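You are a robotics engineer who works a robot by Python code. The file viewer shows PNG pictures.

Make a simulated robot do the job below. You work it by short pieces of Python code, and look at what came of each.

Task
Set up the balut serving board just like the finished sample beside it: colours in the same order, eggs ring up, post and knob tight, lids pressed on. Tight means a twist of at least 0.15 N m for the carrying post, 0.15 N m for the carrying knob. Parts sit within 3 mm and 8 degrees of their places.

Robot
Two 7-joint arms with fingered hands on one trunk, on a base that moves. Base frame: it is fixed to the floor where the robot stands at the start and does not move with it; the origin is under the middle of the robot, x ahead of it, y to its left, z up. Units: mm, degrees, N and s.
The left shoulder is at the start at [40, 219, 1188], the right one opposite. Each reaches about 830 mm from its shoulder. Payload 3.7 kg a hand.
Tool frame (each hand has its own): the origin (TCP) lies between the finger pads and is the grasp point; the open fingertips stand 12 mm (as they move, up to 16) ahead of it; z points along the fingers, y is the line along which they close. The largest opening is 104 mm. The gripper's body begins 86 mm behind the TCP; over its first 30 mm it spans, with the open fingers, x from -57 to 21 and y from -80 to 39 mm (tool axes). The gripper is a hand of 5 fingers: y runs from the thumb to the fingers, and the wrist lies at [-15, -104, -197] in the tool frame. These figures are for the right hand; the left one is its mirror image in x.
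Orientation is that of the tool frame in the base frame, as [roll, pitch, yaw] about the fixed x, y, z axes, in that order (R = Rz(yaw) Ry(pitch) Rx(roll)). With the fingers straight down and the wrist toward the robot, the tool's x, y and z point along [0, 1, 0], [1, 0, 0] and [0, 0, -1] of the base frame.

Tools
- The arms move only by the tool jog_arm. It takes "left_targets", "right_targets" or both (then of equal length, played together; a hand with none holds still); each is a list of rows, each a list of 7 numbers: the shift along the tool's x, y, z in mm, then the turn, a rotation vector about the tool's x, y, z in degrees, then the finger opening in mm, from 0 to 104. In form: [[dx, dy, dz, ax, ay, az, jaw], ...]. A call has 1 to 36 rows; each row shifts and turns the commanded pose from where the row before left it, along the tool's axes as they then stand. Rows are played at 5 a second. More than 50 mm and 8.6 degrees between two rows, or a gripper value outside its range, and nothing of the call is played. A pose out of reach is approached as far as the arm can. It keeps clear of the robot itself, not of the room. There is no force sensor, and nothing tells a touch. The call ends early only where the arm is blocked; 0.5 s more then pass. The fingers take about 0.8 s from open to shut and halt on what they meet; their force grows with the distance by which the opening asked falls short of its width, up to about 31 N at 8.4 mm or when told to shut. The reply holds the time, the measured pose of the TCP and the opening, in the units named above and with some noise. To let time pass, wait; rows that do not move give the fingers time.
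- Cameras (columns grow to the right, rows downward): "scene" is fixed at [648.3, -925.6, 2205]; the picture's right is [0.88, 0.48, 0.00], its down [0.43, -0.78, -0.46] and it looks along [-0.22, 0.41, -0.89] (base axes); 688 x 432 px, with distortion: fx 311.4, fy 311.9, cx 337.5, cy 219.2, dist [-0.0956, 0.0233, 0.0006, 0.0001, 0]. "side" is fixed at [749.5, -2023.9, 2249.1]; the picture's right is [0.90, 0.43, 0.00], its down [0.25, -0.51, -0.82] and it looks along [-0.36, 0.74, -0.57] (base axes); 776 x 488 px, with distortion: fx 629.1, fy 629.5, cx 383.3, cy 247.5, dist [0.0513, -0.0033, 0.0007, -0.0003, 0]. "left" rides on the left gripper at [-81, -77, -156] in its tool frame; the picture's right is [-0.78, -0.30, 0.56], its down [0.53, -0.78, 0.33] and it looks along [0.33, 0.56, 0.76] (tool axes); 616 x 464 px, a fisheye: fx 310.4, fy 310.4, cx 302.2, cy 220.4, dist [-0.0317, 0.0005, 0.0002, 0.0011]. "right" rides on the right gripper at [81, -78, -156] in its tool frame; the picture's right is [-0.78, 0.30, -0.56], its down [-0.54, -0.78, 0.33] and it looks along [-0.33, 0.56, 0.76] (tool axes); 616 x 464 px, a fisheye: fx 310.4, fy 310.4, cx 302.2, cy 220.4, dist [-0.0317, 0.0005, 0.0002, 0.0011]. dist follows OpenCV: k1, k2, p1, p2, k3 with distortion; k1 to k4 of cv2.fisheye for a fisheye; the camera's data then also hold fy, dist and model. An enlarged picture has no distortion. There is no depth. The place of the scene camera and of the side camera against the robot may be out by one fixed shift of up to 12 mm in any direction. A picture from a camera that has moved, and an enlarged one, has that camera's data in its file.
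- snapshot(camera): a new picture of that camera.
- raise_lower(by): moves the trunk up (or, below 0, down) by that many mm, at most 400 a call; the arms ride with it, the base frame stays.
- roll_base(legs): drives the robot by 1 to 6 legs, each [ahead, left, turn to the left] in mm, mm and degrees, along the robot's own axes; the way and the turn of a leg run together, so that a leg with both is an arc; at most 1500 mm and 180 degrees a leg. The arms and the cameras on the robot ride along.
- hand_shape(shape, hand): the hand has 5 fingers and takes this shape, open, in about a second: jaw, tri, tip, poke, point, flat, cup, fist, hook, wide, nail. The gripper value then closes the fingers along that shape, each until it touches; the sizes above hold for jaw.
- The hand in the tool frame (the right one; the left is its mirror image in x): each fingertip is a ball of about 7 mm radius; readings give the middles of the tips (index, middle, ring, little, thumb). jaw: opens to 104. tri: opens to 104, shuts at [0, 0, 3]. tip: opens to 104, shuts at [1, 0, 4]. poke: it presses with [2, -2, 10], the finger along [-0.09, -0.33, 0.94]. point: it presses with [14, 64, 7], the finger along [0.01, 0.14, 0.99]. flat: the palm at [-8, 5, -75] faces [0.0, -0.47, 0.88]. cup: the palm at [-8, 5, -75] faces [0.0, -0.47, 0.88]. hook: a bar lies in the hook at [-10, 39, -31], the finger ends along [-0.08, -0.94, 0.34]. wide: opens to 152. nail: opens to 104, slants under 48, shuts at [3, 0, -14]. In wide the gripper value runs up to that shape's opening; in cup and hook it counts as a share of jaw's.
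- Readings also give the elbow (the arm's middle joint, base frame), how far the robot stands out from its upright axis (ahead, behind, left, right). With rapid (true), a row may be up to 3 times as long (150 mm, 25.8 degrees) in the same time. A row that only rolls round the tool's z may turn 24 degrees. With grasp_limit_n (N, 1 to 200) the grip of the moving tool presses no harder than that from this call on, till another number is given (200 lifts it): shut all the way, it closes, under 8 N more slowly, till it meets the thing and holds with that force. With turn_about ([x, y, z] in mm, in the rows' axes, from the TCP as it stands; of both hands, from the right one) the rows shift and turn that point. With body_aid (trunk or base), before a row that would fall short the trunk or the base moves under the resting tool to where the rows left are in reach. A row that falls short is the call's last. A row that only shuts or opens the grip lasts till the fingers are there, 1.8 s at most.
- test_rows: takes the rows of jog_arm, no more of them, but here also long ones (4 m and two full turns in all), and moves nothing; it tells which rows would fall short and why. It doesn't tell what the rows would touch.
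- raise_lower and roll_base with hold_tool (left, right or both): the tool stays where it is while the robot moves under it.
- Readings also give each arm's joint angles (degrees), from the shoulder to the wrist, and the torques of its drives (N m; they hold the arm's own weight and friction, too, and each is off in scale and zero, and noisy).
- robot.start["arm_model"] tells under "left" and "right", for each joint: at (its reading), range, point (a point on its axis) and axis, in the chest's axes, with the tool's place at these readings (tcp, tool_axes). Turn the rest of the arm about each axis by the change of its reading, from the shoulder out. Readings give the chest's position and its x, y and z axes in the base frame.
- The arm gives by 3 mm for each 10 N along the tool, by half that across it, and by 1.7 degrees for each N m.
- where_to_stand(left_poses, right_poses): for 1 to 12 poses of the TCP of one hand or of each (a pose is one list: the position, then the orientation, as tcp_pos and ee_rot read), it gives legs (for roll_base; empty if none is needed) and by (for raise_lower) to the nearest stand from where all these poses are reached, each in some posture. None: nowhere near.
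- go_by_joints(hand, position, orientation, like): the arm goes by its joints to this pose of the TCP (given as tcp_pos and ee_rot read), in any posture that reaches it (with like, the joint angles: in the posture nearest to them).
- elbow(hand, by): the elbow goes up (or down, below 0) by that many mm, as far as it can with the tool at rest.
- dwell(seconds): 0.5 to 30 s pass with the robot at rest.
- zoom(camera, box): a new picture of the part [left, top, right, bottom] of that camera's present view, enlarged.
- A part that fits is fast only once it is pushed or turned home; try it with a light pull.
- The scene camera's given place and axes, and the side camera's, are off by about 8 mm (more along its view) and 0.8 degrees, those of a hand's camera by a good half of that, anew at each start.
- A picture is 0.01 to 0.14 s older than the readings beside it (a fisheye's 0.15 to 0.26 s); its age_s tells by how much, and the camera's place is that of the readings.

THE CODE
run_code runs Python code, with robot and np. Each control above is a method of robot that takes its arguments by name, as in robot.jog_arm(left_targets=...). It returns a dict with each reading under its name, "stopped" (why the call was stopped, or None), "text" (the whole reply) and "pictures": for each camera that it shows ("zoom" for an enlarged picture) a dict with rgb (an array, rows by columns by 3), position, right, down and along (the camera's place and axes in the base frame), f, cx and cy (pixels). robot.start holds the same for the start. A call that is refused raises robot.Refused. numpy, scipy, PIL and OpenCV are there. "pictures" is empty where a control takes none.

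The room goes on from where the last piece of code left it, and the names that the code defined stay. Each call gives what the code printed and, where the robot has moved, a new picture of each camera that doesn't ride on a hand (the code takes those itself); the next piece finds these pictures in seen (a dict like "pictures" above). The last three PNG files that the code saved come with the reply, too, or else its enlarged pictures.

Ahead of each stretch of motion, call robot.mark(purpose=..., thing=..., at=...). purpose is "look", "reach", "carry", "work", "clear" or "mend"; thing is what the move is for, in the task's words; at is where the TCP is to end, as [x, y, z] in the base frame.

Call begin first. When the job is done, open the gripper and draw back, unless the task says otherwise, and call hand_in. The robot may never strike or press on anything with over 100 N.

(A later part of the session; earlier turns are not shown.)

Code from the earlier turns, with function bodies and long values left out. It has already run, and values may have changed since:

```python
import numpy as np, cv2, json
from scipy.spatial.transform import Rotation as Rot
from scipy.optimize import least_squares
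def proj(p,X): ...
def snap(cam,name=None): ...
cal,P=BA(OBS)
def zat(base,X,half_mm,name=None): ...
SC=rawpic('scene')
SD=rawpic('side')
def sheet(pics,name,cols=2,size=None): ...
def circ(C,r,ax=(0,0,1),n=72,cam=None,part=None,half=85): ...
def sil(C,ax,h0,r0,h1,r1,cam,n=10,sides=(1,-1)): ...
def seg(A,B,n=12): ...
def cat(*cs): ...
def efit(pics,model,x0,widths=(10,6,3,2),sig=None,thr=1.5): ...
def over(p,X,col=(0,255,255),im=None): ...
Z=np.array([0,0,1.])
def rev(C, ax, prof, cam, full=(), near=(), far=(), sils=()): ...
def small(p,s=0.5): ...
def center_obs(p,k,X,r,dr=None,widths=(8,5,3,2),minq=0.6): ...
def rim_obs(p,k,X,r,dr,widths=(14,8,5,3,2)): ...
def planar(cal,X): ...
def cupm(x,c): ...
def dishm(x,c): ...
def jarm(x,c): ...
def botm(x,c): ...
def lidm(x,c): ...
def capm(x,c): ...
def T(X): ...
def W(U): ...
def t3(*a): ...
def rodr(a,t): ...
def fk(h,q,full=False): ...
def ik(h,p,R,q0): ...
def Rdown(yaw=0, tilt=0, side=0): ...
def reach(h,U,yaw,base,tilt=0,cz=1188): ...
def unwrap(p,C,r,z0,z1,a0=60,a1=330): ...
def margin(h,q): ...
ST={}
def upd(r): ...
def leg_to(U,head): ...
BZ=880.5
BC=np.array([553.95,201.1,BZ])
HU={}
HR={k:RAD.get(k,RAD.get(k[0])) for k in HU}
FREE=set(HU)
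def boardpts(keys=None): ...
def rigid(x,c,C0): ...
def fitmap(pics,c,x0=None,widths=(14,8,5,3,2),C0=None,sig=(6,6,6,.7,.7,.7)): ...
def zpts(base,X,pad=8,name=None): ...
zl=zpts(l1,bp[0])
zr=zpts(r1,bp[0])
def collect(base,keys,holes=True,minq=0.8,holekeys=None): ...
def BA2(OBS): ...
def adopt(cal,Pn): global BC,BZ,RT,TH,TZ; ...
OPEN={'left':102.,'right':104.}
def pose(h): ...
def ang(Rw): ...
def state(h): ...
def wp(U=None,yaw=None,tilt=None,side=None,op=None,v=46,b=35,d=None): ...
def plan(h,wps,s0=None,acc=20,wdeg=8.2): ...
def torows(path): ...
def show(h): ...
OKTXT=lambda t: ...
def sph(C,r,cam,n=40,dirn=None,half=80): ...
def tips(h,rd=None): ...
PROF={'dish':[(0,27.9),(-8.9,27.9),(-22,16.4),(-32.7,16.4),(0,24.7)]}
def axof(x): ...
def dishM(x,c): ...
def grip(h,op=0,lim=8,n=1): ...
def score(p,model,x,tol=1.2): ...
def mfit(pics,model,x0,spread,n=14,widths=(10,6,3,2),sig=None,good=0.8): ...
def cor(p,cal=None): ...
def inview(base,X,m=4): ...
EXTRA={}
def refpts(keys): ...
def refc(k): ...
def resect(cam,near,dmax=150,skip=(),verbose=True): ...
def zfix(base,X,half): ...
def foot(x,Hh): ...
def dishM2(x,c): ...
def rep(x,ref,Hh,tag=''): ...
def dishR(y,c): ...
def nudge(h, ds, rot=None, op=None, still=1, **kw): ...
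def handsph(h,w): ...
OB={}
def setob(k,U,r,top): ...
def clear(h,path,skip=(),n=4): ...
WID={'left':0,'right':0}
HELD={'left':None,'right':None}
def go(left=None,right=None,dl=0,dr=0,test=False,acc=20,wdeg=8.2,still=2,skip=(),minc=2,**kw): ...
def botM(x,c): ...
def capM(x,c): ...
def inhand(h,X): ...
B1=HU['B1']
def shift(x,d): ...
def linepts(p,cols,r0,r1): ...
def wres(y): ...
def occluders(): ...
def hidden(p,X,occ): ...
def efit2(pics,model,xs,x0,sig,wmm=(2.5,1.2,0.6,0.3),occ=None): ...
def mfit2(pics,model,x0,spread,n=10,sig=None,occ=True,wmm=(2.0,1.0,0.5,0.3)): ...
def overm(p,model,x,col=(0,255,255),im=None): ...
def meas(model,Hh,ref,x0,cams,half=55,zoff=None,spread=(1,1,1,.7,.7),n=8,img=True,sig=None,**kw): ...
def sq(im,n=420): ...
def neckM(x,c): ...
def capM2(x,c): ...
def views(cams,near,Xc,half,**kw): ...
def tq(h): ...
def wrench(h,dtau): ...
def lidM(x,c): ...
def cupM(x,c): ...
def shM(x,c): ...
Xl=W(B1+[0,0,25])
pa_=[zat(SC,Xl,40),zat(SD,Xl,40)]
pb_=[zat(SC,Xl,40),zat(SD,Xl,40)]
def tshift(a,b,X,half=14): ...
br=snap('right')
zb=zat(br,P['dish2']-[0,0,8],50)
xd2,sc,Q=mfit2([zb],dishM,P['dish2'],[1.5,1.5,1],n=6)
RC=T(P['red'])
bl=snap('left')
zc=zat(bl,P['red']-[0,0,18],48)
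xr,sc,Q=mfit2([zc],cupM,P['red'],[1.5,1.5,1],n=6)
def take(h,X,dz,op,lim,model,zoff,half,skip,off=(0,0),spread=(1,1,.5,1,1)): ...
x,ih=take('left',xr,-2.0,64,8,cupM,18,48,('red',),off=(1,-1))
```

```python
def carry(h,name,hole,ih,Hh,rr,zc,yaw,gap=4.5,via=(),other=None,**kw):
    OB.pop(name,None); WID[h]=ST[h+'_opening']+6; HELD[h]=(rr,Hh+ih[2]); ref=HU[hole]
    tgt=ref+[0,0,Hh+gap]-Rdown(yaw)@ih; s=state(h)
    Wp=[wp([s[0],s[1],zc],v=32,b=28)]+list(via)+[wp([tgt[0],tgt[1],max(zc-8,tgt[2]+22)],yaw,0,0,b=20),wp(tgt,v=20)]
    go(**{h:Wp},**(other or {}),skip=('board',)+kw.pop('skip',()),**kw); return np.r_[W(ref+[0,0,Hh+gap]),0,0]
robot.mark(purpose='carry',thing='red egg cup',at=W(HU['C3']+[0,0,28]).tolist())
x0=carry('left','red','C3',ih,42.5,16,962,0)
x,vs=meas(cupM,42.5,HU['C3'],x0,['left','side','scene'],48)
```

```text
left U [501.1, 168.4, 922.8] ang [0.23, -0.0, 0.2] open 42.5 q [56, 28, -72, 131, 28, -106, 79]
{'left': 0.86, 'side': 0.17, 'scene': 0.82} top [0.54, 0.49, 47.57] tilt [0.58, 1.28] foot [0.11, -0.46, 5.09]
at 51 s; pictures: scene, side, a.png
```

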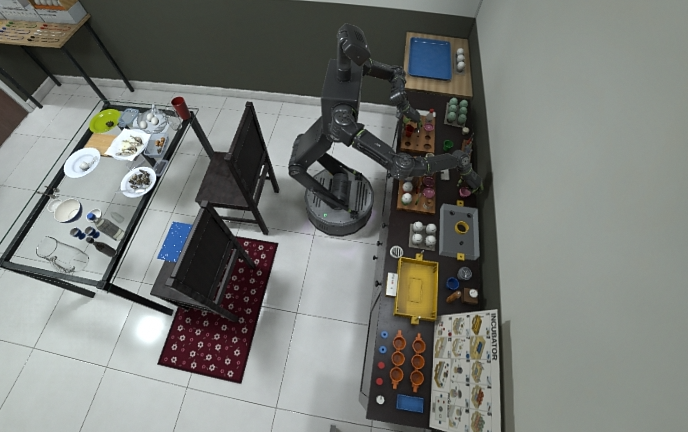

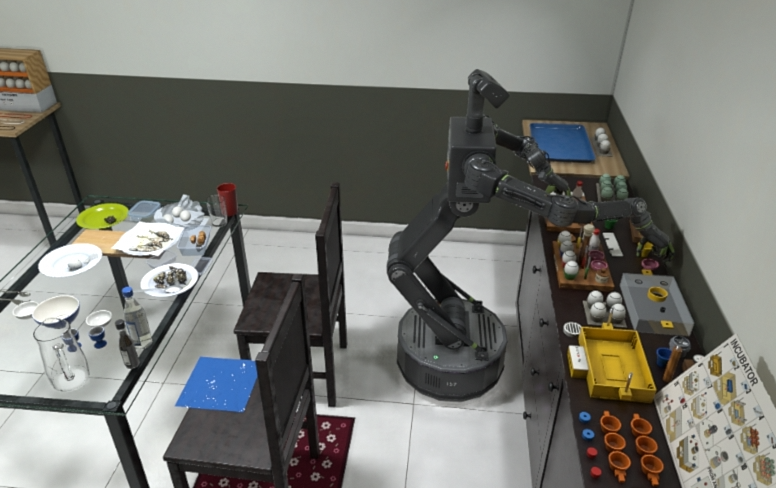

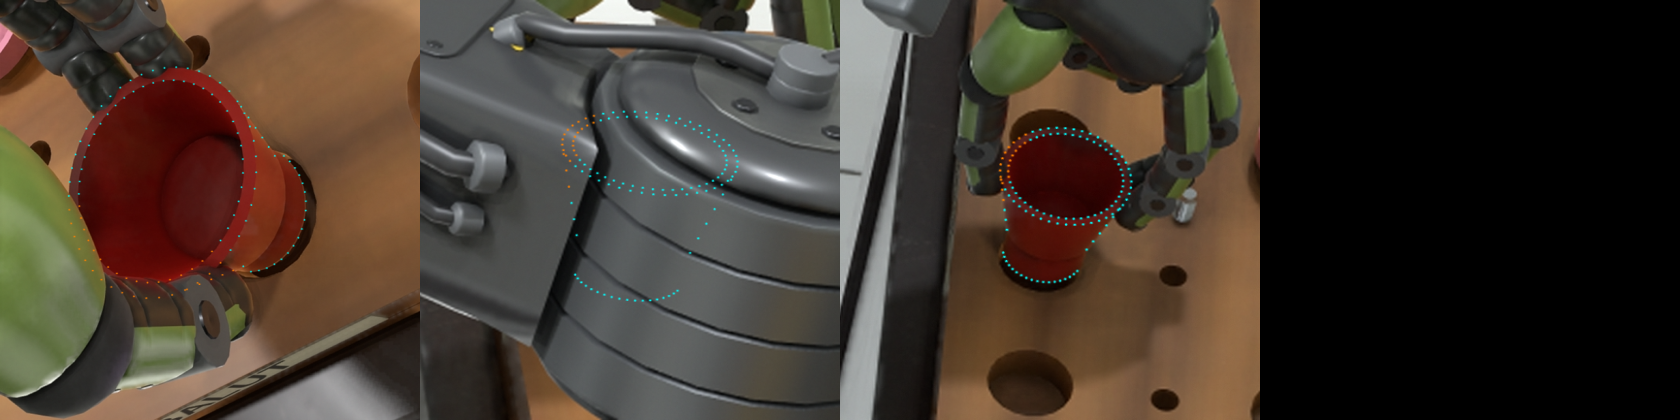

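```python
def insert(h,x,model,Hh,hole,depth,cams,op,thing,half=48):
    ref=HU[hole]; f=foot(x,Hh)-ref; t=T(x[:3])-ref; d=-f[:2]; H1=f[2]-1.2; rest=1.2+depth-0.3
    ds=[[d[0]*.7,d[1]*.7,-H1*.55],[d[0]*.3,d[1]*.3,-H1*.45],[0,0,-2.5]]; rest-=2.5; n=int(np.ceil(rest/4.5)); e=-(t[:2]-f[:2])*depth/Hh*0.5
    ds+=[[e[0]/n,e[1]/n,-rest/n]]*n
    nudge(h,ds,still=1)
    x,vs=meas(model,Hh,ref,shift(x,np.sum(ds,0)),cams,half,img=True,n=6,spread=(.7,.7,1,.7,.7))
    if foot(x,Hh)[2]-BZ<-depth+2.5:
        robot.mark(purpose='clear',thing=thing,at=W(state(h)[:3]+[0,0,50]).tolist())
        grip(h,op,12); WID[h]=0; HELD[h]=None; FREE.discard(hole); return x,True
    print('NOT DOWN'); return x,False
def cupT(x,c): return rev(x[:3],axof(x),PROF['cup'],c,full=(0,3),sils=((0,1),))
x,ok=insert('left',x,cupT,42.5,'C3',12.4,['left','scene'],66,'red egg cup')
if ok:
    setob('red',HU['C3'],26,BZ+30.5); GC=T(P['green'])
    robot.mark(purpose='reach',thing='green egg cup',at=W(GC).tolist())
    go(left=[wp(d=[0,0,40],b=18),wp([GC[0],GC[1],950],0,0,0,70,b=20),wp([GC[0],GC[1],GC[2]+20],v=30)])
    bl=snap('left'); zc=zat(bl,P['green']-[0,0,18],48); xr,sc,Q=mfit2([zc],cupM,P['green'],[1.5,1.5,1],n=6); print(T(xr),sc)
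    x_,vs=meas(cupT,42.5,HU['C3'],x,['scene'],48,img=False,spread=(.5,.5,.1,.5,.5))
    sheet([sq(overm(vs[0],cupT,x_)),sq(overm(zc,cupM,xr))],'a.png',cols=2)
```

```text
left U [501.6, 168.2, 906.1] ang [0.03, -0.0, 0.2] open 42.5 q [55, 29, -74, 130, 26, -104, 79]
{'left': 0.41, 'scene': 0.84} top [0.84, 0.56, 30.61] tilt [0.41, 1.46] foot [0.54, -0.52, -11.87]
left U [501.6, 168.3, 906.3] ang [0.03, -0.0, 0.2] open 65.9 q [55, 29, -74, 130, 26, -104, 79]
  tips [-9.3, 39.3, 4.3] [8.7, 39.5, 3.7] [-0.7, -41.0, 3.3]
left clearance [('red', 3), ('green', 15), ('board', 16), ('sp_g', 32)]
left U [720.0, 128.9, 916.8] ang [0.03, 0.1, -0.2] open 69.3 q [67, 12, -68, 77, 33, -79, 57]
  off by [0.1, -0.6, -0.0, 0.0, 0.1, -0.2]
[719.9 128.2 896.7] 0.88
{'scene': 0.9} top [0.73, -0.97, 30.55] tilt [-0.04, -0.03] foot [0.76, -0.95, -11.95]
at 57 s; pictures: scene, side, a.png
```

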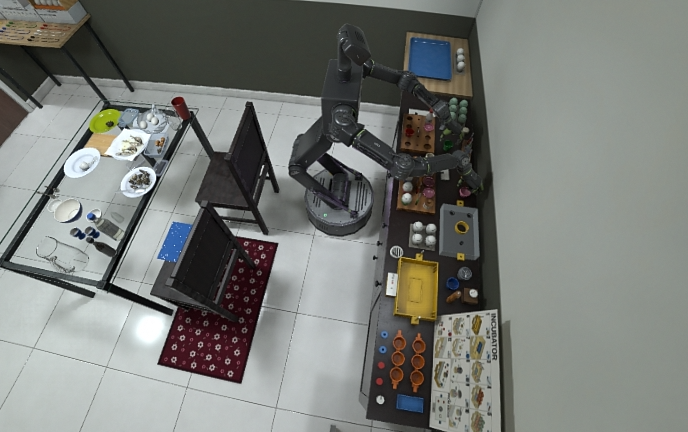

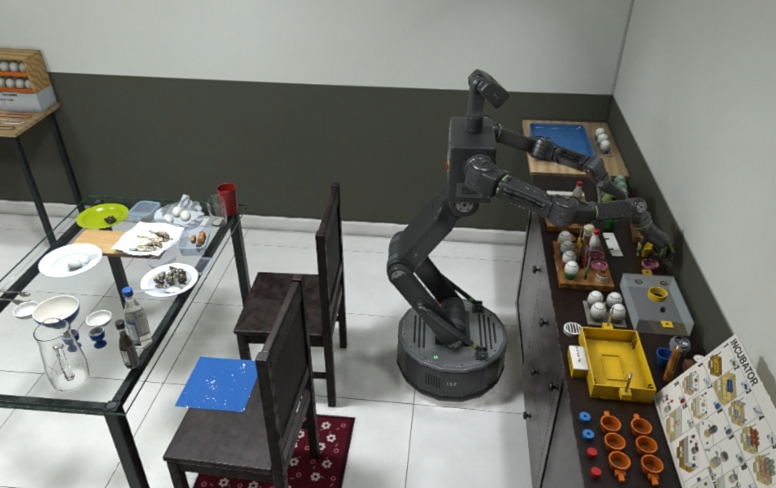

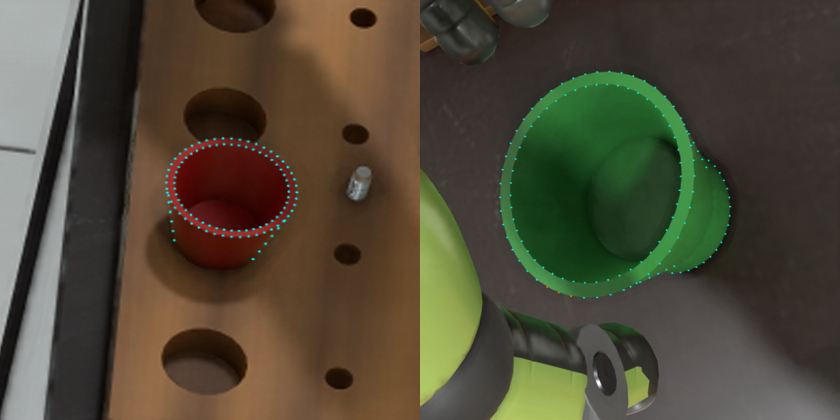

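```python
def edgeM(y,c):
    u0,u1,v0,v1=y; A=[W([u0,v0,BZ]),W([u1,v0,BZ]),W([u1,v1,BZ]),W([u0,v1,BZ])]; return cat(*[seg(A[i],A[(i+1)%4],30) for i in range(4)])
for p in(zl,zr): p['fix']=(fitmap([p],cat(*[circ(W(HU[k]),HR[k],n=30) for k in HU]))[0],W(BC))
ye,Q=efit([zl,zr],edgeM,[463,647,66.5,338],widths=(6,4,2)); print(ye,Q)
u0,u1,v0,v1=ye; SEG={}
for i in range(4):
    a,b=v0+(v1-v0)*i/4,v0+(v1-v0)*(i+1)/4; SEG[f'f{i}']=([u0,a,BZ],[u0,b,BZ]); SEG[f'k{i}']=([u1,a,BZ],[u1,b,BZ])
for i in range(3):
    a,b=u0+(u1-u0)*i/3,u0+(u1-u0)*(i+1)/3; SEG[f'r{i}']=([a,v0,BZ],[b,v0,BZ]); SEG[f'l{i}']=([a,v1,BZ],[b,v1,BZ])
def refpts(keys): return cat(*[circ(W(HU[k]),HR[k],n=24 if k[0]=='S' else 48) if k in HU else seg(W(SEG[k][0]),W(SEG[k][1]),16) if k in SEG else circ(EXTRA[k][0],EXTRA[k][1],n=48) for k in keys])
def refc(k): return W(HU[k]) if k in HU else W(np.mean(SEG[k],0)) if k in SEG else EXTRA[k][0]
EXTRA['jar']=(P['jar'],20.9); EXTRA['lid']=(P['lid'],7.9)
def resect(cam,near,dmax=170,skip=(),verbose=True):
    base=snap(cam); near=W(near); occ=occluders()
    keys=[k for k in sorted(FREE)+sorted(EXTRA)+sorted(SEG) if k not in skip and np.linalg.norm(refc(k)[:2]-near[:2])<dmax and inview(base,refc(k)[None],10)[0] and hidden(base,refpts([k])[0],occ).mean()<0.7]
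    c=refpts(keys); z=zpts(base,c[0][inview(base,c[0])],3); sg=np.array((3,3,3,.25,.25,.25))
    x,sc,Q=mfit2([z],lambda x,cm:rigid(x,c,near),np.zeros(6),[1.5,1.5,1.5,.05,.05,.05],n=5,sig=sg,wmm=(4,2,1,0.6))
    good=[k for k in keys if score(z,lambda y,cm:rigid(y,refpts([k]),near),x)>0.3]; sd=None
    if len(good)>=2:
        c=refpts(good); zs=[z]
        for k in sorted(good,key=lambda k:np.linalg.norm(refc(k)-near)+(60 if k in SEG else 0))[:6]:
            X=rigid(x,refpts([k]),near)[0]; zs.append(zpts(base,X[inview(base,X)],4))
        x,sc,Q,sd,_=efit2(zs,lambda y,cm:rigid(y,c,near),x,np.zeros(6),sg,(0.7,0.4),occ)
    if verbose or len(good)<5 or sd[:3].max()>0.2: print(' ',cam,'fix',np.round(x,2).tolist(),None if sd is None else np.round(sd[:3],2).tolist(),good)
    base['fix']=(x,near); z['fix']=base['fix']; base['z']=z; base['good']=good; return base
x,ih=take('left',xr,-2.0,64,8,cupM,18,48,('green',),off=(0.5,-2))
robot.mark(purpose='carry',thing='green egg cup',at=W(HU['C4']+[0,0,28]).tolist())
x0=carry('left','green','C4',ih,42.5,16,958,-12)
x,vs=meas(cupM,42.5,HU['C4'],x0,['left','scene'],48)
```

```text
[462.8 646.5  67.6 336.8] [0.93, 0.93]
left U [722.3, 128.2, 895.3] ang [0.03, 0.1, -0.1] open 63.5 q [66, 11, -69, 75, 32, -76, 57]
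left U [722.1, 128.0, 895.0] ang [0.13, -0.0, -0.1] open 43.4 q [66, 11, -69, 75, 32, -76, 57]
  tips [-9.4, 27.6, 4.5] [8.1, 28.4, 4.4] [-0.8, -30.0, 3.2]
in hand [ 0.5 -1.9 -2.9] tilt [ 0.4 -1.4] 0.87
left U [499.4, 103.9, 922.4] ang [-12.07, -0.1, -0.3] open 41.2 q [59, 20, -75, 125, 30, -100, 73]
  off by [-1.0, 1.2, -0.7, -0.1, -0.1, -0.3]
  left fix [-0.39, -0.66, -0.87, -0.01, -0.18, -0.06] [0.08, 0.06, 0.22] ['B3', 'B4', 'C4', 'jar', 'lid', 'f0', 'f1', 'f2', 'k0', 'r0', 'r1', 'r2']
{'left': 0.8, 'scene': 0.75} top [-1.14, 1.65, 47.38] tilt [0.88, 0.82] foot [-1.8, 1.04, 4.89]
at 62 s; pictures: scene, side, a.png
```

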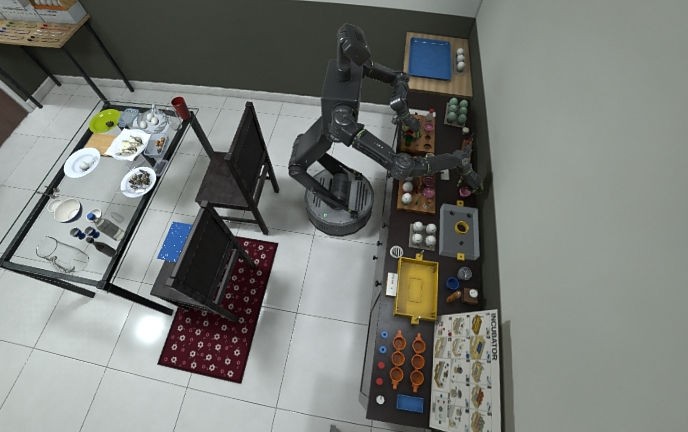

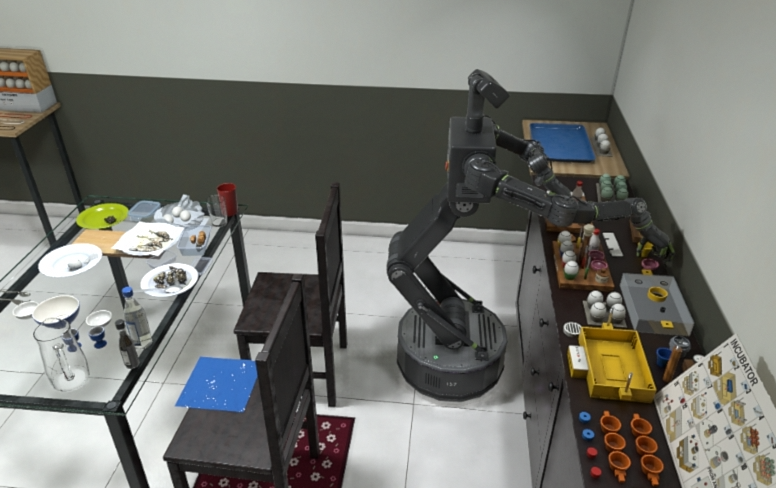

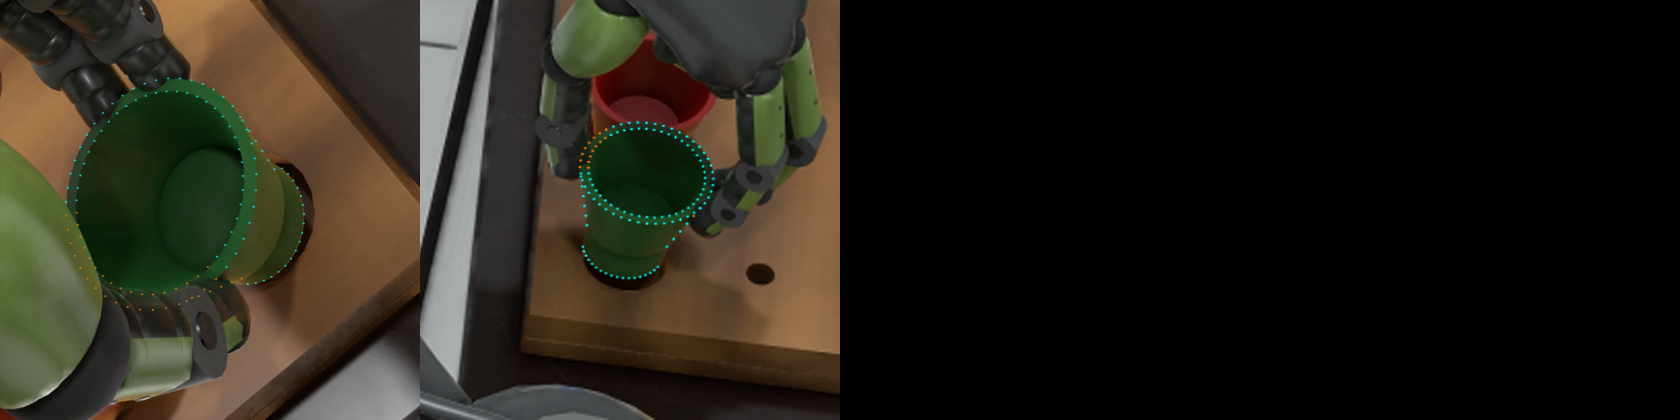

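```python
def centre(h,x,model,Hh,ref,cams,half=48,hgt=2.0,**kw):
    f=foot(x,Hh)-ref; d=np.array([-f[0],-f[1],hgt-f[2]]); nudge(h,[d*[0.6,0.6,0.4],d*[0.4,0.4,0.6]],still=2)
    return meas(model,Hh,ref,shift(x,d),cams,half,spread=(.6,.6,.6,.5,.5),**kw)[0]
def seat(h,x,model,modelT,Hh,hole,cams,op,thing,half=48,depth=12.4):
    for i in range(3):
        if np.linalg.norm((foot(x,Hh)-HU[hole])[:2])<(0.8 if i==0 else 0.65): break
        x=centre(h,x,model,Hh,HU[hole],cams,half)
    else: return x,False
    return insert(h,x,modelT,Hh,hole,depth,cams,op,thing,half)
x,ok=seat('left',x,cupM,cupT,42.5,'C4',['left','scene'],68,'green egg cup')
```

```text
left U [502.5, 102.8, 920.3] ang [-11.97, -0.0, -0.3] open 41.2 q [59, 20, -75, 125, 29, -100, 73]
  left fix [0.61, -1.98, -1.81, 0.01, -0.23, -0.05] [0.08, 0.06, 0.23] ['B3', 'B4', 'C4', 'jar', 'lid', 'f0', 'f1', 'f2', 'k0', 'r0', 'r1', 'r2']
{'left': 0.82, 'scene': 0.79} top [0.94, 0.63, 45.11] tilt [0.93, 0.79] foot [0.25, 0.04, 2.62]
left U [500.7, 102.8, 905.1] ang [-12.07, -0.0, -0.3] open 41.2 q [57, 21, -76, 124, 27, -98, 73]
  left fix [0.11, -1.0, -1.95, -0.02, -0.28, -0.0] [0.09, 0.07, 0.23] ['B3', 'B4', 'C4', 'jar', 'lid', 'f0', 'f1', 'f2', 'k0', 'r0', 'r1', 'r2']
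{'left': 0.29, 'scene': 0.78} top [0.59, 0.46, 30.29] tilt [0.38, 0.52] foot [0.31, 0.08, -12.21]
left U [500.8, 103.2, 905.1] ang [-11.97, -0.0, -0.3] open 69.2 q [57, 21, -76, 124, 27, -98, 73]
  tips [-9.6, 40.5, 3.3] [8.4, 40.3, 4.0] [0.0, -42.1, 3.4]
at 66 s; pictures: scene, side, a.png
```

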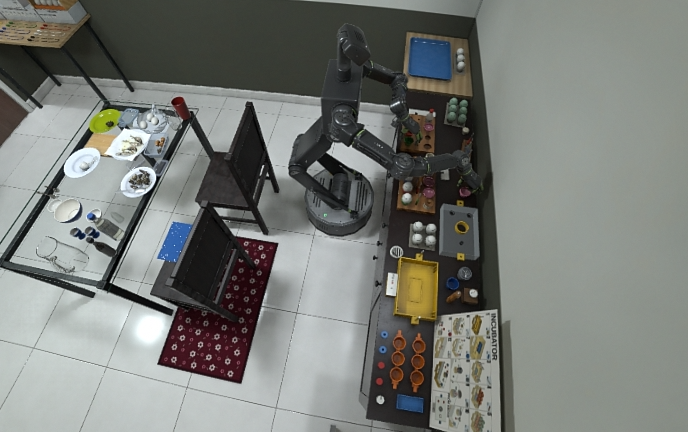

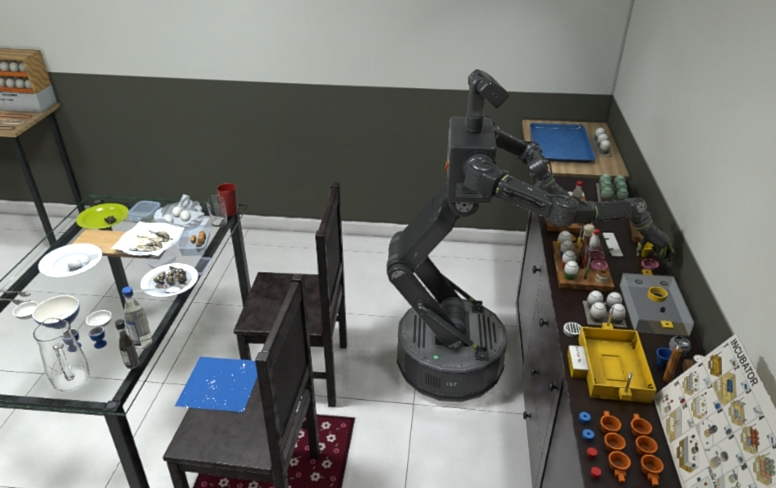

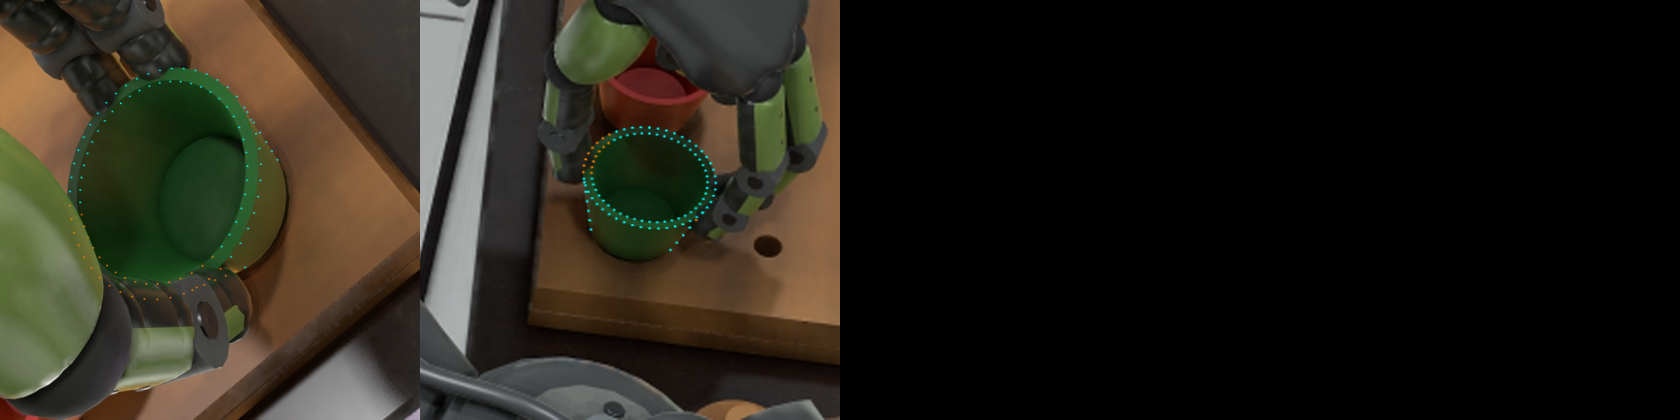

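```python
setob('green',HU['C4'],26,BZ+30.5)
br=snap('right'); zb=zat(br,P['dish2']-[0,0,8],50); xd2,sc,Q=mfit2([zb],dishM,P['dish2'],[1.5,1.5,1],n=5); U=T(xd2); print(U,sc)
robot.mark(purpose='reach',thing='second pink dish',at=W(U).tolist())
s=state('right'); o=Rdown(*s[3:6])@np.array([0,-1.5,0])
go(left=[wp(d=[0,0,70],b=30),wp([500,380,1020],-25,b=50),wp([540,490,1020],-30,0,0)],right=[wp(U+[0,0,-0.3]-o,-15,0,0,op=68,v=18)],dr=9,still=0,skip=('dish2',))
grip('right',0,8,n=2)
b=snap('right'); s=state('right'); X0=W(s[:3]+o+[0,0,0.3]); z=zat(b,X0-[0,0,8],48)
x,sc,Q=mfit2([z],dishM,np.r_[X0,0,0],[1,1,.5,1,1],n=10); ih=inhand('right',x[:3]); print(ih,x[3:],sc)
sheet([sq(overm(z,dishM,x))],'a.png',cols=1)
```

```text
[ 810.5 -161.   886.1] 0.87
left clearance [('green', 5), ('board', 15), ('red', 33), ('lid', 48)]
left U [540.7, 488.3, 1020.8] ang [-29.87, -0.2, 0.2] open 69.2 q [51, 84, -42, 108, 95, -64, -10]
  off by [0.7, -1.7, 0.8, 0.1, -0.2, 0.2]
right U [812.2, -160.4, 885.6] ang [-14.67, -0.2, 0.0] open 69.1 q [80, 33, -91, 58, -124, 55, -126]
  off by [0.2, 1.0, -0.2, 0.3, -0.2, 0.0]
right U [812.5, -160.0, 886.0] ang [-14.67, -0.2, 0.0] open 47.3 q [80, 33, -91, 58, -124, 55, -126]
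  tips [9.4, 28.0, 3.8] [-8.2, 28.8, 3.9] [0.3, -35.3, 2.9]
[ 1.4 -3.6  0.5] [-0.2  0.5] 0.41
at 72 s; pictures: scene, side, a.png
```

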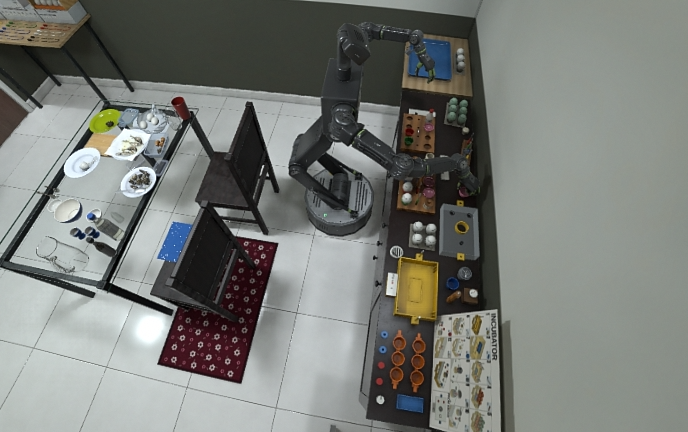

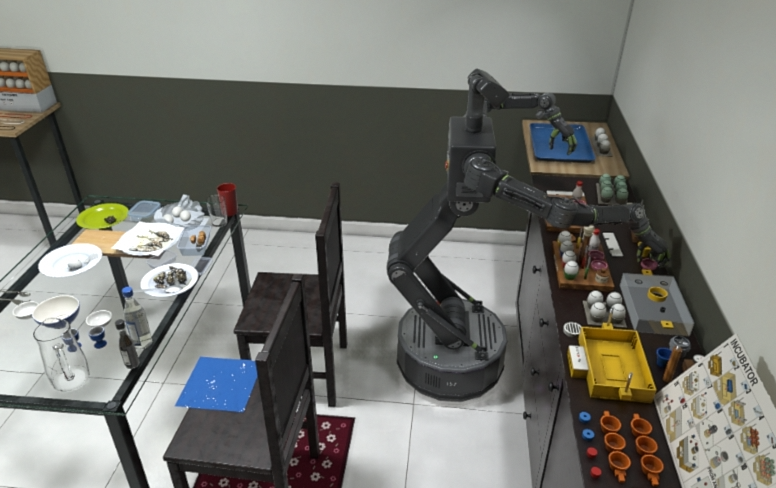

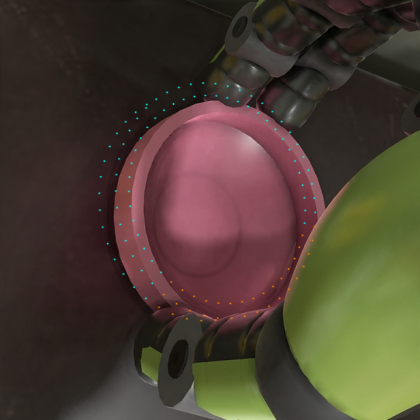

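```python
def tipc(h,r):
    t=np.array(ST[h+'_fingertips'])[[0,1,4],:2]; return least_squares(lambda c:np.linalg.norm(t-c[:2],axis=1)-c[2],[0,0,r+6]).x
def held(h,model,dz,zoff,half,r,spread=(1.5,1.5,.7,1,1),n=14):
    b=snap(h); s=state(h); c=tipc(h,r); X0=W(s[:3]+Rdown(*s[3:6])@np.array([np.clip(c[0],-3,3),c[1],dz])); z=zat(b,X0-[0,0,zoff],half)
    x,sc,Q=mfit2([z],model,np.r_[X0,0,0],list(spread),n=n,wmm=(3,1.5,.7,.3)); ih=inhand(h,x[:3]); print('in hand',np.round(ih,2),'tilt',np.round(T([x[3],x[4],0])[:2],1),sc,'tips',c)
    sheet([sq(overm(z,model,x))],'a.png',cols=1); return x,ih
def take(h,X,dz,op,lim,model,zoff,half,skip,r,off=(0,-2),**kw):
    U=T(X[:3]); s=state(h); o=Rdown(*s[3:6])@np.array([off[0],off[1],0])
    go(**{h:[wp(U+[0,0,dz]-o,tilt=0,side=0,op=op,v=18)]},still=0,skip=skip)
    grip(h,0,lim,n=2); return held(h,model,dz,zoff,half,r,**kw)
x,ih=held('right',dishM,-0.3,8,48,28)
```

```text
in hand [-2.2 -6.3 -3. ] tilt [-4.1  1.6] 0.62 tips [-0.8 -2.8 32.5]
at 72 s; pictures: a.png
```

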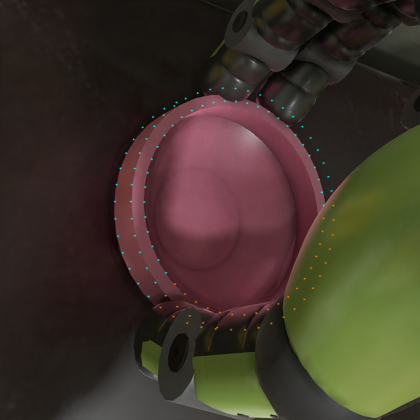

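```python
b=snap('right'); s=state('right'); X0=W(s[:3]+Rdown(*s[3:6])@np.array([-3,-4,0])); z=zat(b,X0-[0,0,8],48)
x,sc,Q=mfit2([z],dishM,np.r_[X0,0,0],[2,2,2,3,3],n=40,wmm=(2,1.2,.7,.3)); ih=inhand('right',x[:3]); print(ih,T([x[3],x[4],0]),sc)
z2_=zat(SD,x[:3],50)
sheet([overm(z,dishM,x),overm(z2_,dishM,x)],'a.png')
```

```text
[-3.4 -5.8  0.4] [-0.4  0.   0. ] 0.88
at 72 s; pictures: a.png
```

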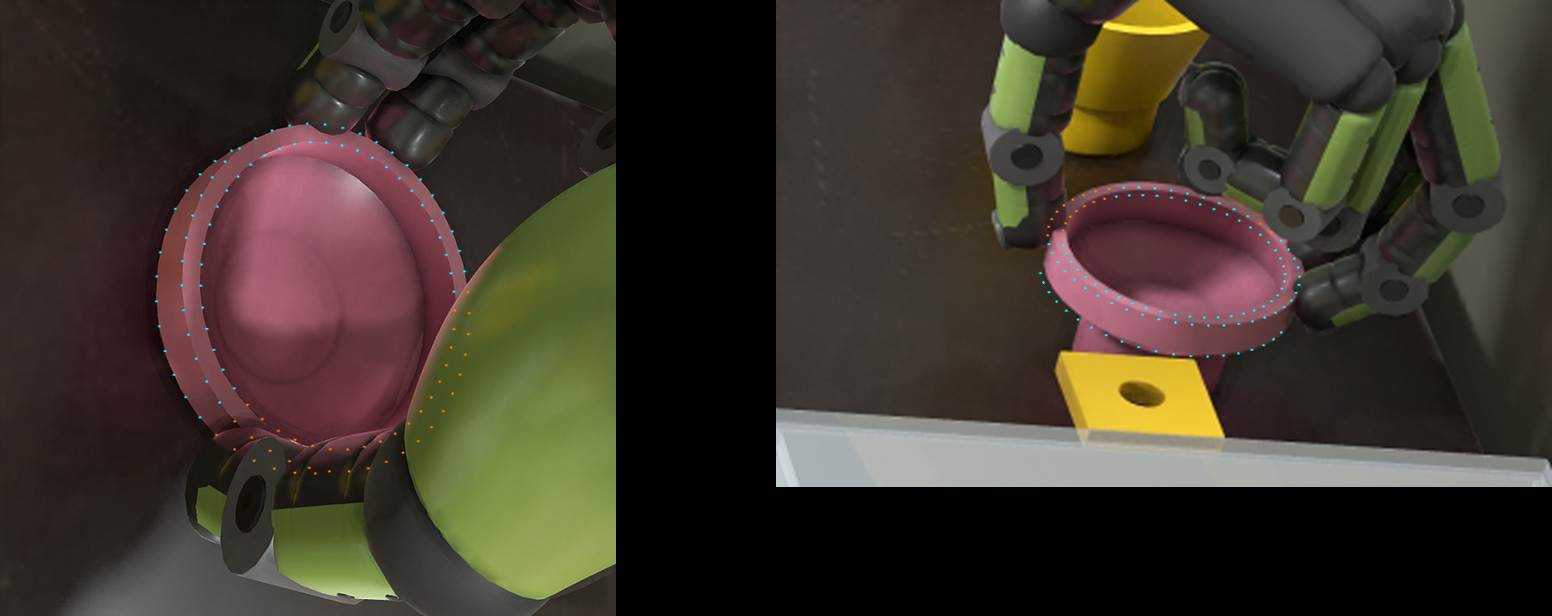

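```python
p_,R_=pose('right'); print('cam in tool',R_.T@(b['position']-p_), R_.T@b['along'])
robot.mark(purpose='carry',thing='second pink dish',at=W(HU['B3']+[0,0,20]).tolist())
x0=carry('right','dish2','B3',ih,32.7,16,960,0,via=[wp([740,20,960],-5,b=60)])
x,vs=meas(dishM2,32.7,HU['B3'],x0,['right','left','side','scene'],48,spread=(1.5,1.5,1.5,.7,.7),n=10)
```

```text
cam in tool [  81.1  -77.1 -156.3] [-0.3  0.6  0.8]
right U [614.6, 172.6, 914.7] ang [-0.37, -0.2, -0.2] open 46.4 q [82, 9, -94, 93, -135, 85, -88]
  off by [0.3, -0.1, -1.9, -0.4, -0.2, -0.2]
{'right': 0.59, 'left': 0.79, 'side': 0.7, 'scene': 0.55} top [1.56, -0.9, 37.21] tilt [-0.04, -2.47] foot [1.58, 0.5, 4.54]
at 75 s; pictures: scene, side, a.png
```

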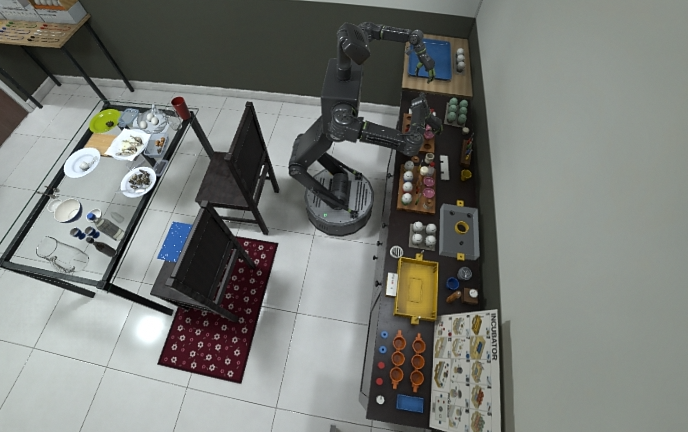

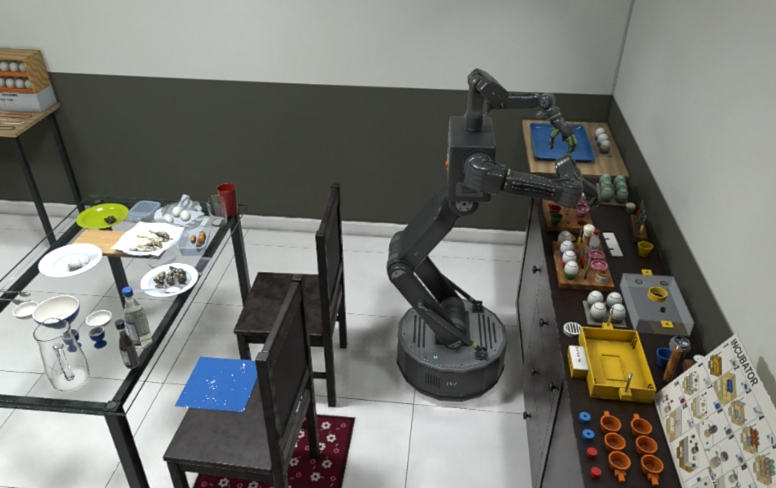

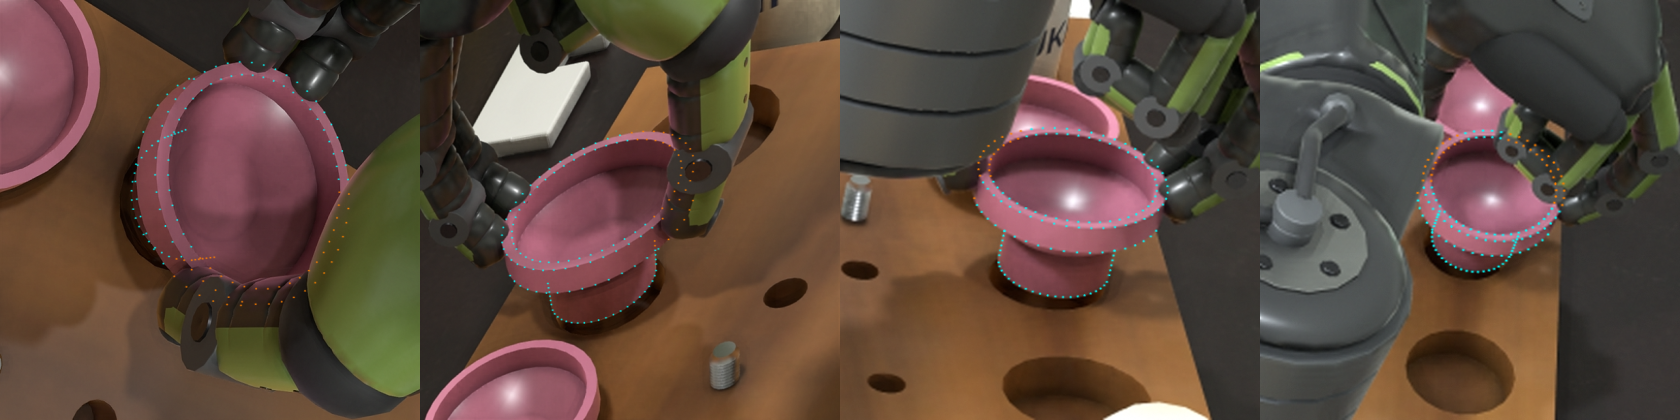

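```python
def adjust(h,d,rv,about,fr=(0.5,0.5),still=2,**kw):
    # shift d and turn rv (degrees), both in the sideboard frame; 'about' is given relative to the TCP
    s=state(h); R=Rdown(*s[3:6]); rv=np.array(rv,float); Rw=Rot.from_rotvec(np.radians(rv)).as_matrix(); dd=np.array(d)+np.array(about)-Rw@np.array(about); rows=[]
    for f in fr:
        rows.append([*map(float,R.T@dd*f),*map(float,R.T@rv*f),float(OPEN[h])]); R=Rot.from_rotvec(np.radians(rv*f)).as_matrix()@R
    r=upd(robot.jog_arm(**{h+'_targets':rows+[[0,0,0,0,0,0,float(OPEN[h])]]*still},**kw)); show(h); return r
def centre(h,x,model,Hh,ref,cams,half=48,hgt=2.0,tiltmin=1.2,**kw):
    F=foot(x,Hh); f=F-ref; d=np.array([-f[0],-f[1],hgt-f[2]]); t=T([x[3],x[4],0]); rv=np.array([t[1],-t[0],0])*(np.linalg.norm(t)>tiltmin)
    adjust(h,d,rv,F-state(h)[:3])
    x1=np.r_[W(ref+[0,0,hgt+Hh]),0,0] if np.any(rv) else shift(x,d)
    return meas(model,Hh,ref,x1,cams,half,spread=(.6,.6,.6,.5,.5),**kw)[0]
x,ok=seat('right',x,dishM2,dishM,32.7,'B3',['right','left','side','scene'],70,'second pink dish')
```

```text
right U [612.4, 173.4, 913.7] ang [-0.26, 0.2, -2.6] open 46.4 q [82, 7, -95, 92, -135, 86, -89]
{'right': 0.7, 'left': 0.8, 'side': 0.74, 'scene': 0.61} top [0.37, 0.46, 35.21] tilt [-0.3, -0.02] foot [0.54, 0.47, 2.51]
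right U [612.9, 172.2, 912.5] ang [-0.26, 0.2, -2.6] open 46.4 q [82, 7, -96, 92, -135, 86, -89]
{'right': 0.72, 'left': 0.78, 'side': 0.72, 'scene': 0.62} top [0.54, 0.13, 33.94] tilt [-0.27, -0.04] foot [0.69, 0.15, 1.24]
right U [612.4, 173.5, 912.4] ang [-0.26, 0.2, -2.6] open 46.4 q [82, 7, -95, 92, -135, 86, -89]
{'right': 0.69, 'left': 0.8, 'side': 0.73, 'scene': 0.57} top [-0.23, -0.23, 34.71] tilt [-0.36, -0.05] foot [-0.02, -0.2, 2.01]
at 78 s; pictures: scene, side, a.png
```

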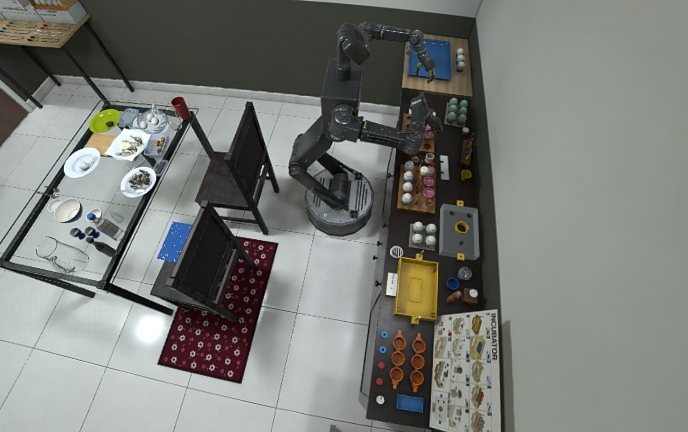

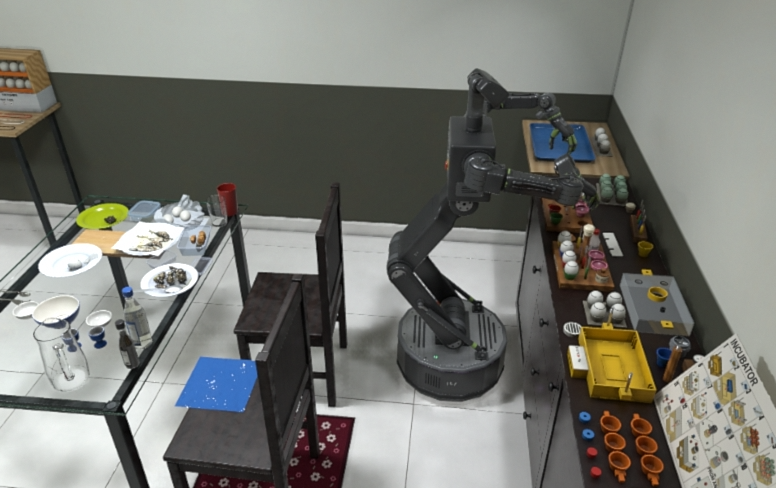

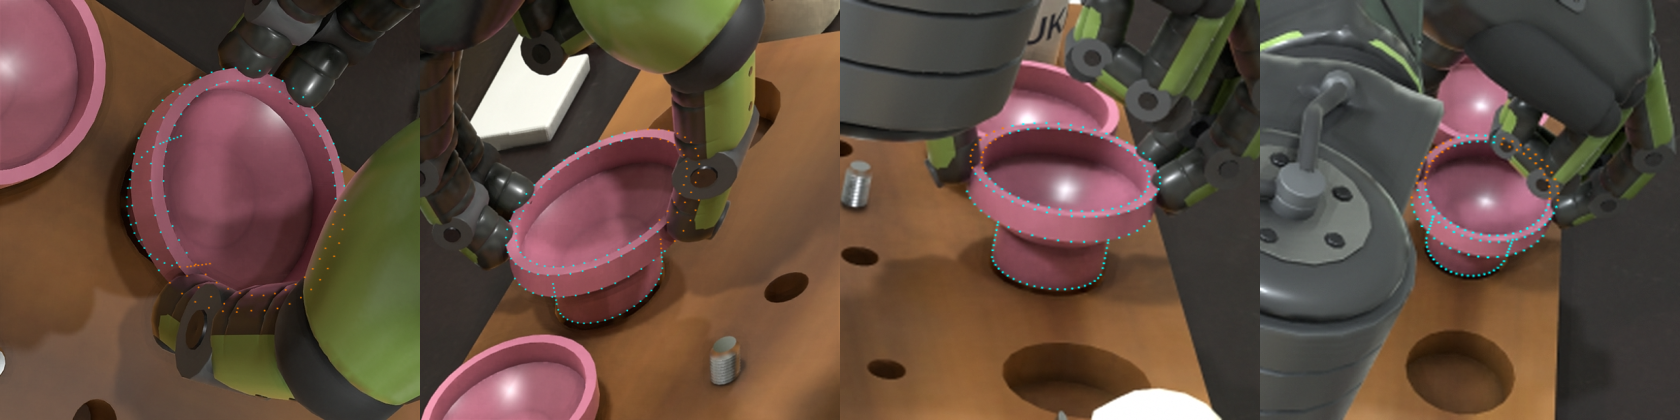

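```python
def seat(h,x,model,modelT,Hh,hole,cams,op,thing,half=48,depth=12.4):
    for i in range(3):
        if np.linalg.norm((foot(x,Hh)-HU[hole])[:2])<1.0 and np.hypot(x[3],x[4])<2.2: break
        if i==2: return x,False
        x=centre(h,x,model,Hh,HU[hole],cams,half)
    return insert(h,x,modelT,Hh,hole,depth,cams,op,thing,half)
x,ok=insert('right',x,dishM,32.7,'B3',12.5,['left','side'],72,'second pink dish')
if ok:
    setob('dish2',HU['B3'],28,BZ+20.5); YC=T(P['yellow']); XD2=x
    robot.mark(purpose='reach',thing='yellow egg cup',at=W(YC).tolist())
    o=Rdown(-5)@np.array([-1.5,-3.5,0])
    go(right=[wp(d=[0,0,55],b=22),wp([760,0,965],b=60),wp([YC[0]-o[0],YC[1]-o[1],960],-5,0,0,70,b=22),wp(YC-o+[0,0,20],v=30)])
    b=snap('right'); zc=zat(b,P['yellow']-[0,0,18],48); xr,sc,Q=mfit2([zc],cupM,P['yellow'],[1.5,1.5,1],n=6); print(T(xr),sc)
    x_,vs=meas(dishM,32.7,HU['B3'],x,['left'],48,img=False,spread=(.5,.5,.5,.5,.5))
    sheet([sq(overm(vs[0],dishM,x_)),sq(overm(zc,cupM,xr))],'a.png',cols=2)
```

```text
right U [611.7, 173.4, 898.5] ang [-0.26, 0.2, -2.6] open 46.4 q [81, 7, -97, 92, -136, 85, -88]
{'left': 0.36, 'side': 0.85} top [-0.37, 0.79, 20.47] tilt [-0.24, -0.29] foot [-0.24, 0.96, -12.23]
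right U [611.6, 173.5, 898.8] ang [-0.26, 0.2, -2.6] open 73.8 q [81, 7, -97, 92, -136, 85, -88]
  tips [8.8, 42.6, 3.9] [-9.2, 43.5, 3.8] [0.1, -45.1, 2.8]
right clearance [('dish2', 4), ('board', 9), ('wall', 10), ('sp_y', 10)]
right U [818.3, -55.7, 917.4] ang [-4.97, -0.1, 0.0] open 71.0 q [82, 24, -89, 57, -123, 58, -130]
  off by [1.0, 1.7, 0.6, 0.0, -0.1, 0.0]
[814.4 -57.9 896. ] 0.89
{'left': 0.94} top [-1.12, 0.61, 20.46] tilt [-0.17, 0.05] foot [-1.02, 0.58, -12.24]
at 84 s; pictures: scene, side, a.png
```

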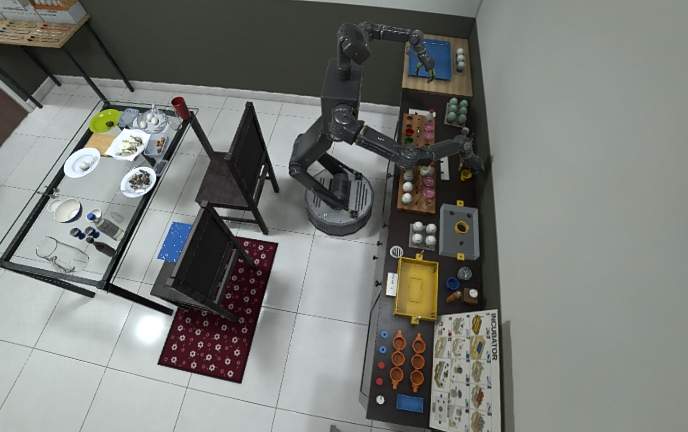

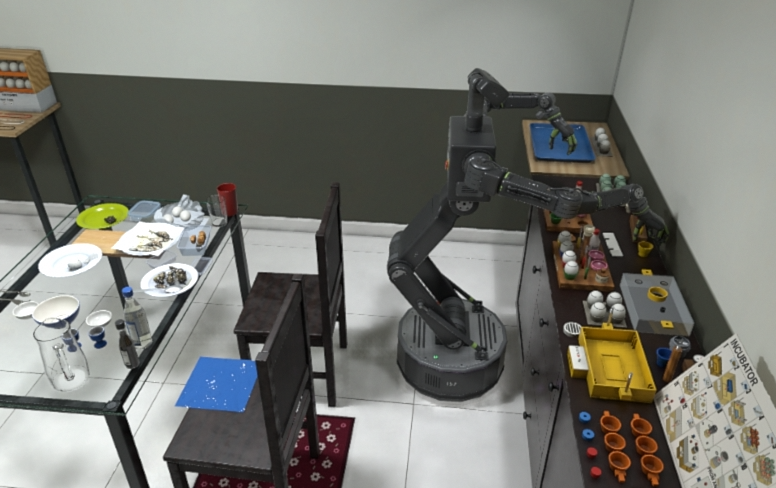

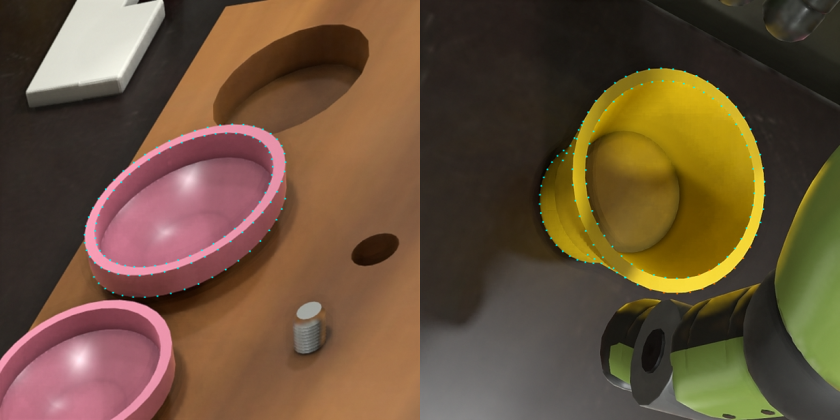

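```python
x,ih=take('right',xr,-2.0,64,9,cupM,18,48,('yellow',),25,off=(-1.5,-3.5))
robot.mark(purpose='carry',thing='yellow egg cup',at=W(HU['C1']+[0,0,28]).tolist())
x0=carry('right','yellow','C1',ih,42.5,16,966,22,via=[wp([700,10,968],0,b=60),wp([540,200,968],15,b=50)])
x,vs=meas(cupM,42.5,HU['C1'],x0,['right','left','side','scene'],48,spread=(1.5,1.5,1.5,1,1),n=10)
```

```text
right U [818.2, -56.6, 892.6] ang [-4.97, -0.1, -0.1] open 64.8 q [80, 23, -89, 55, -124, 55, -130]
  off by [0.2, 0.1, -1.4, -0.0, -0.1, -0.1]
right U [818.2, -56.7, 892.6] ang [-4.97, -0.1, 0.0] open 41.6 q [80, 23, -89, 55, -124, 55, -130]
  tips [9.5, 26.2, 3.6] [-8.9, 27.5, 4.0] [0.9, -31.7, 3.2]
in hand [-2.3 -4.3 -2.6] tilt [0.  0.1] 0.9 tips [-1.7 -1.7 30.1]
right U [501.0, 303.0, 923.6] ang [21.93, 0.1, 0.1] open 41.2 q [81, -8, -94, 94, -136, 84, -94]
  off by [-0.8, -1.7, 0.2, -0.1, 0.1, 0.1]
  right fix [-1.46, 0.97, -1.0, 0.17, 0.03, 0.1] [0.09, 0.04, 0.21] ['C1', 'C2', 'S1', 'f1', 'f2', 'f3', 'k2', 'l0', 'l1', 'l2']
  left fix [-0.68, 0.24, -2.19, 0.03, -0.17, -0.01] [0.11, 0.14, 0.36] ['C1', 'C2', 'S2', 'dish1', 'f2', 'f3', 'k2', 'k3', 'l0', 'l1', 'l2']
{'right': 0.66, 'left': 0.6, 'side': 0.27, 'scene': 0.15} top [-0.25, -0.54, 49.05] tilt [0.62, 0.08] foot [-0.71, -0.6, 6.55]
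at 90 s; pictures: scene, side, a.png
```

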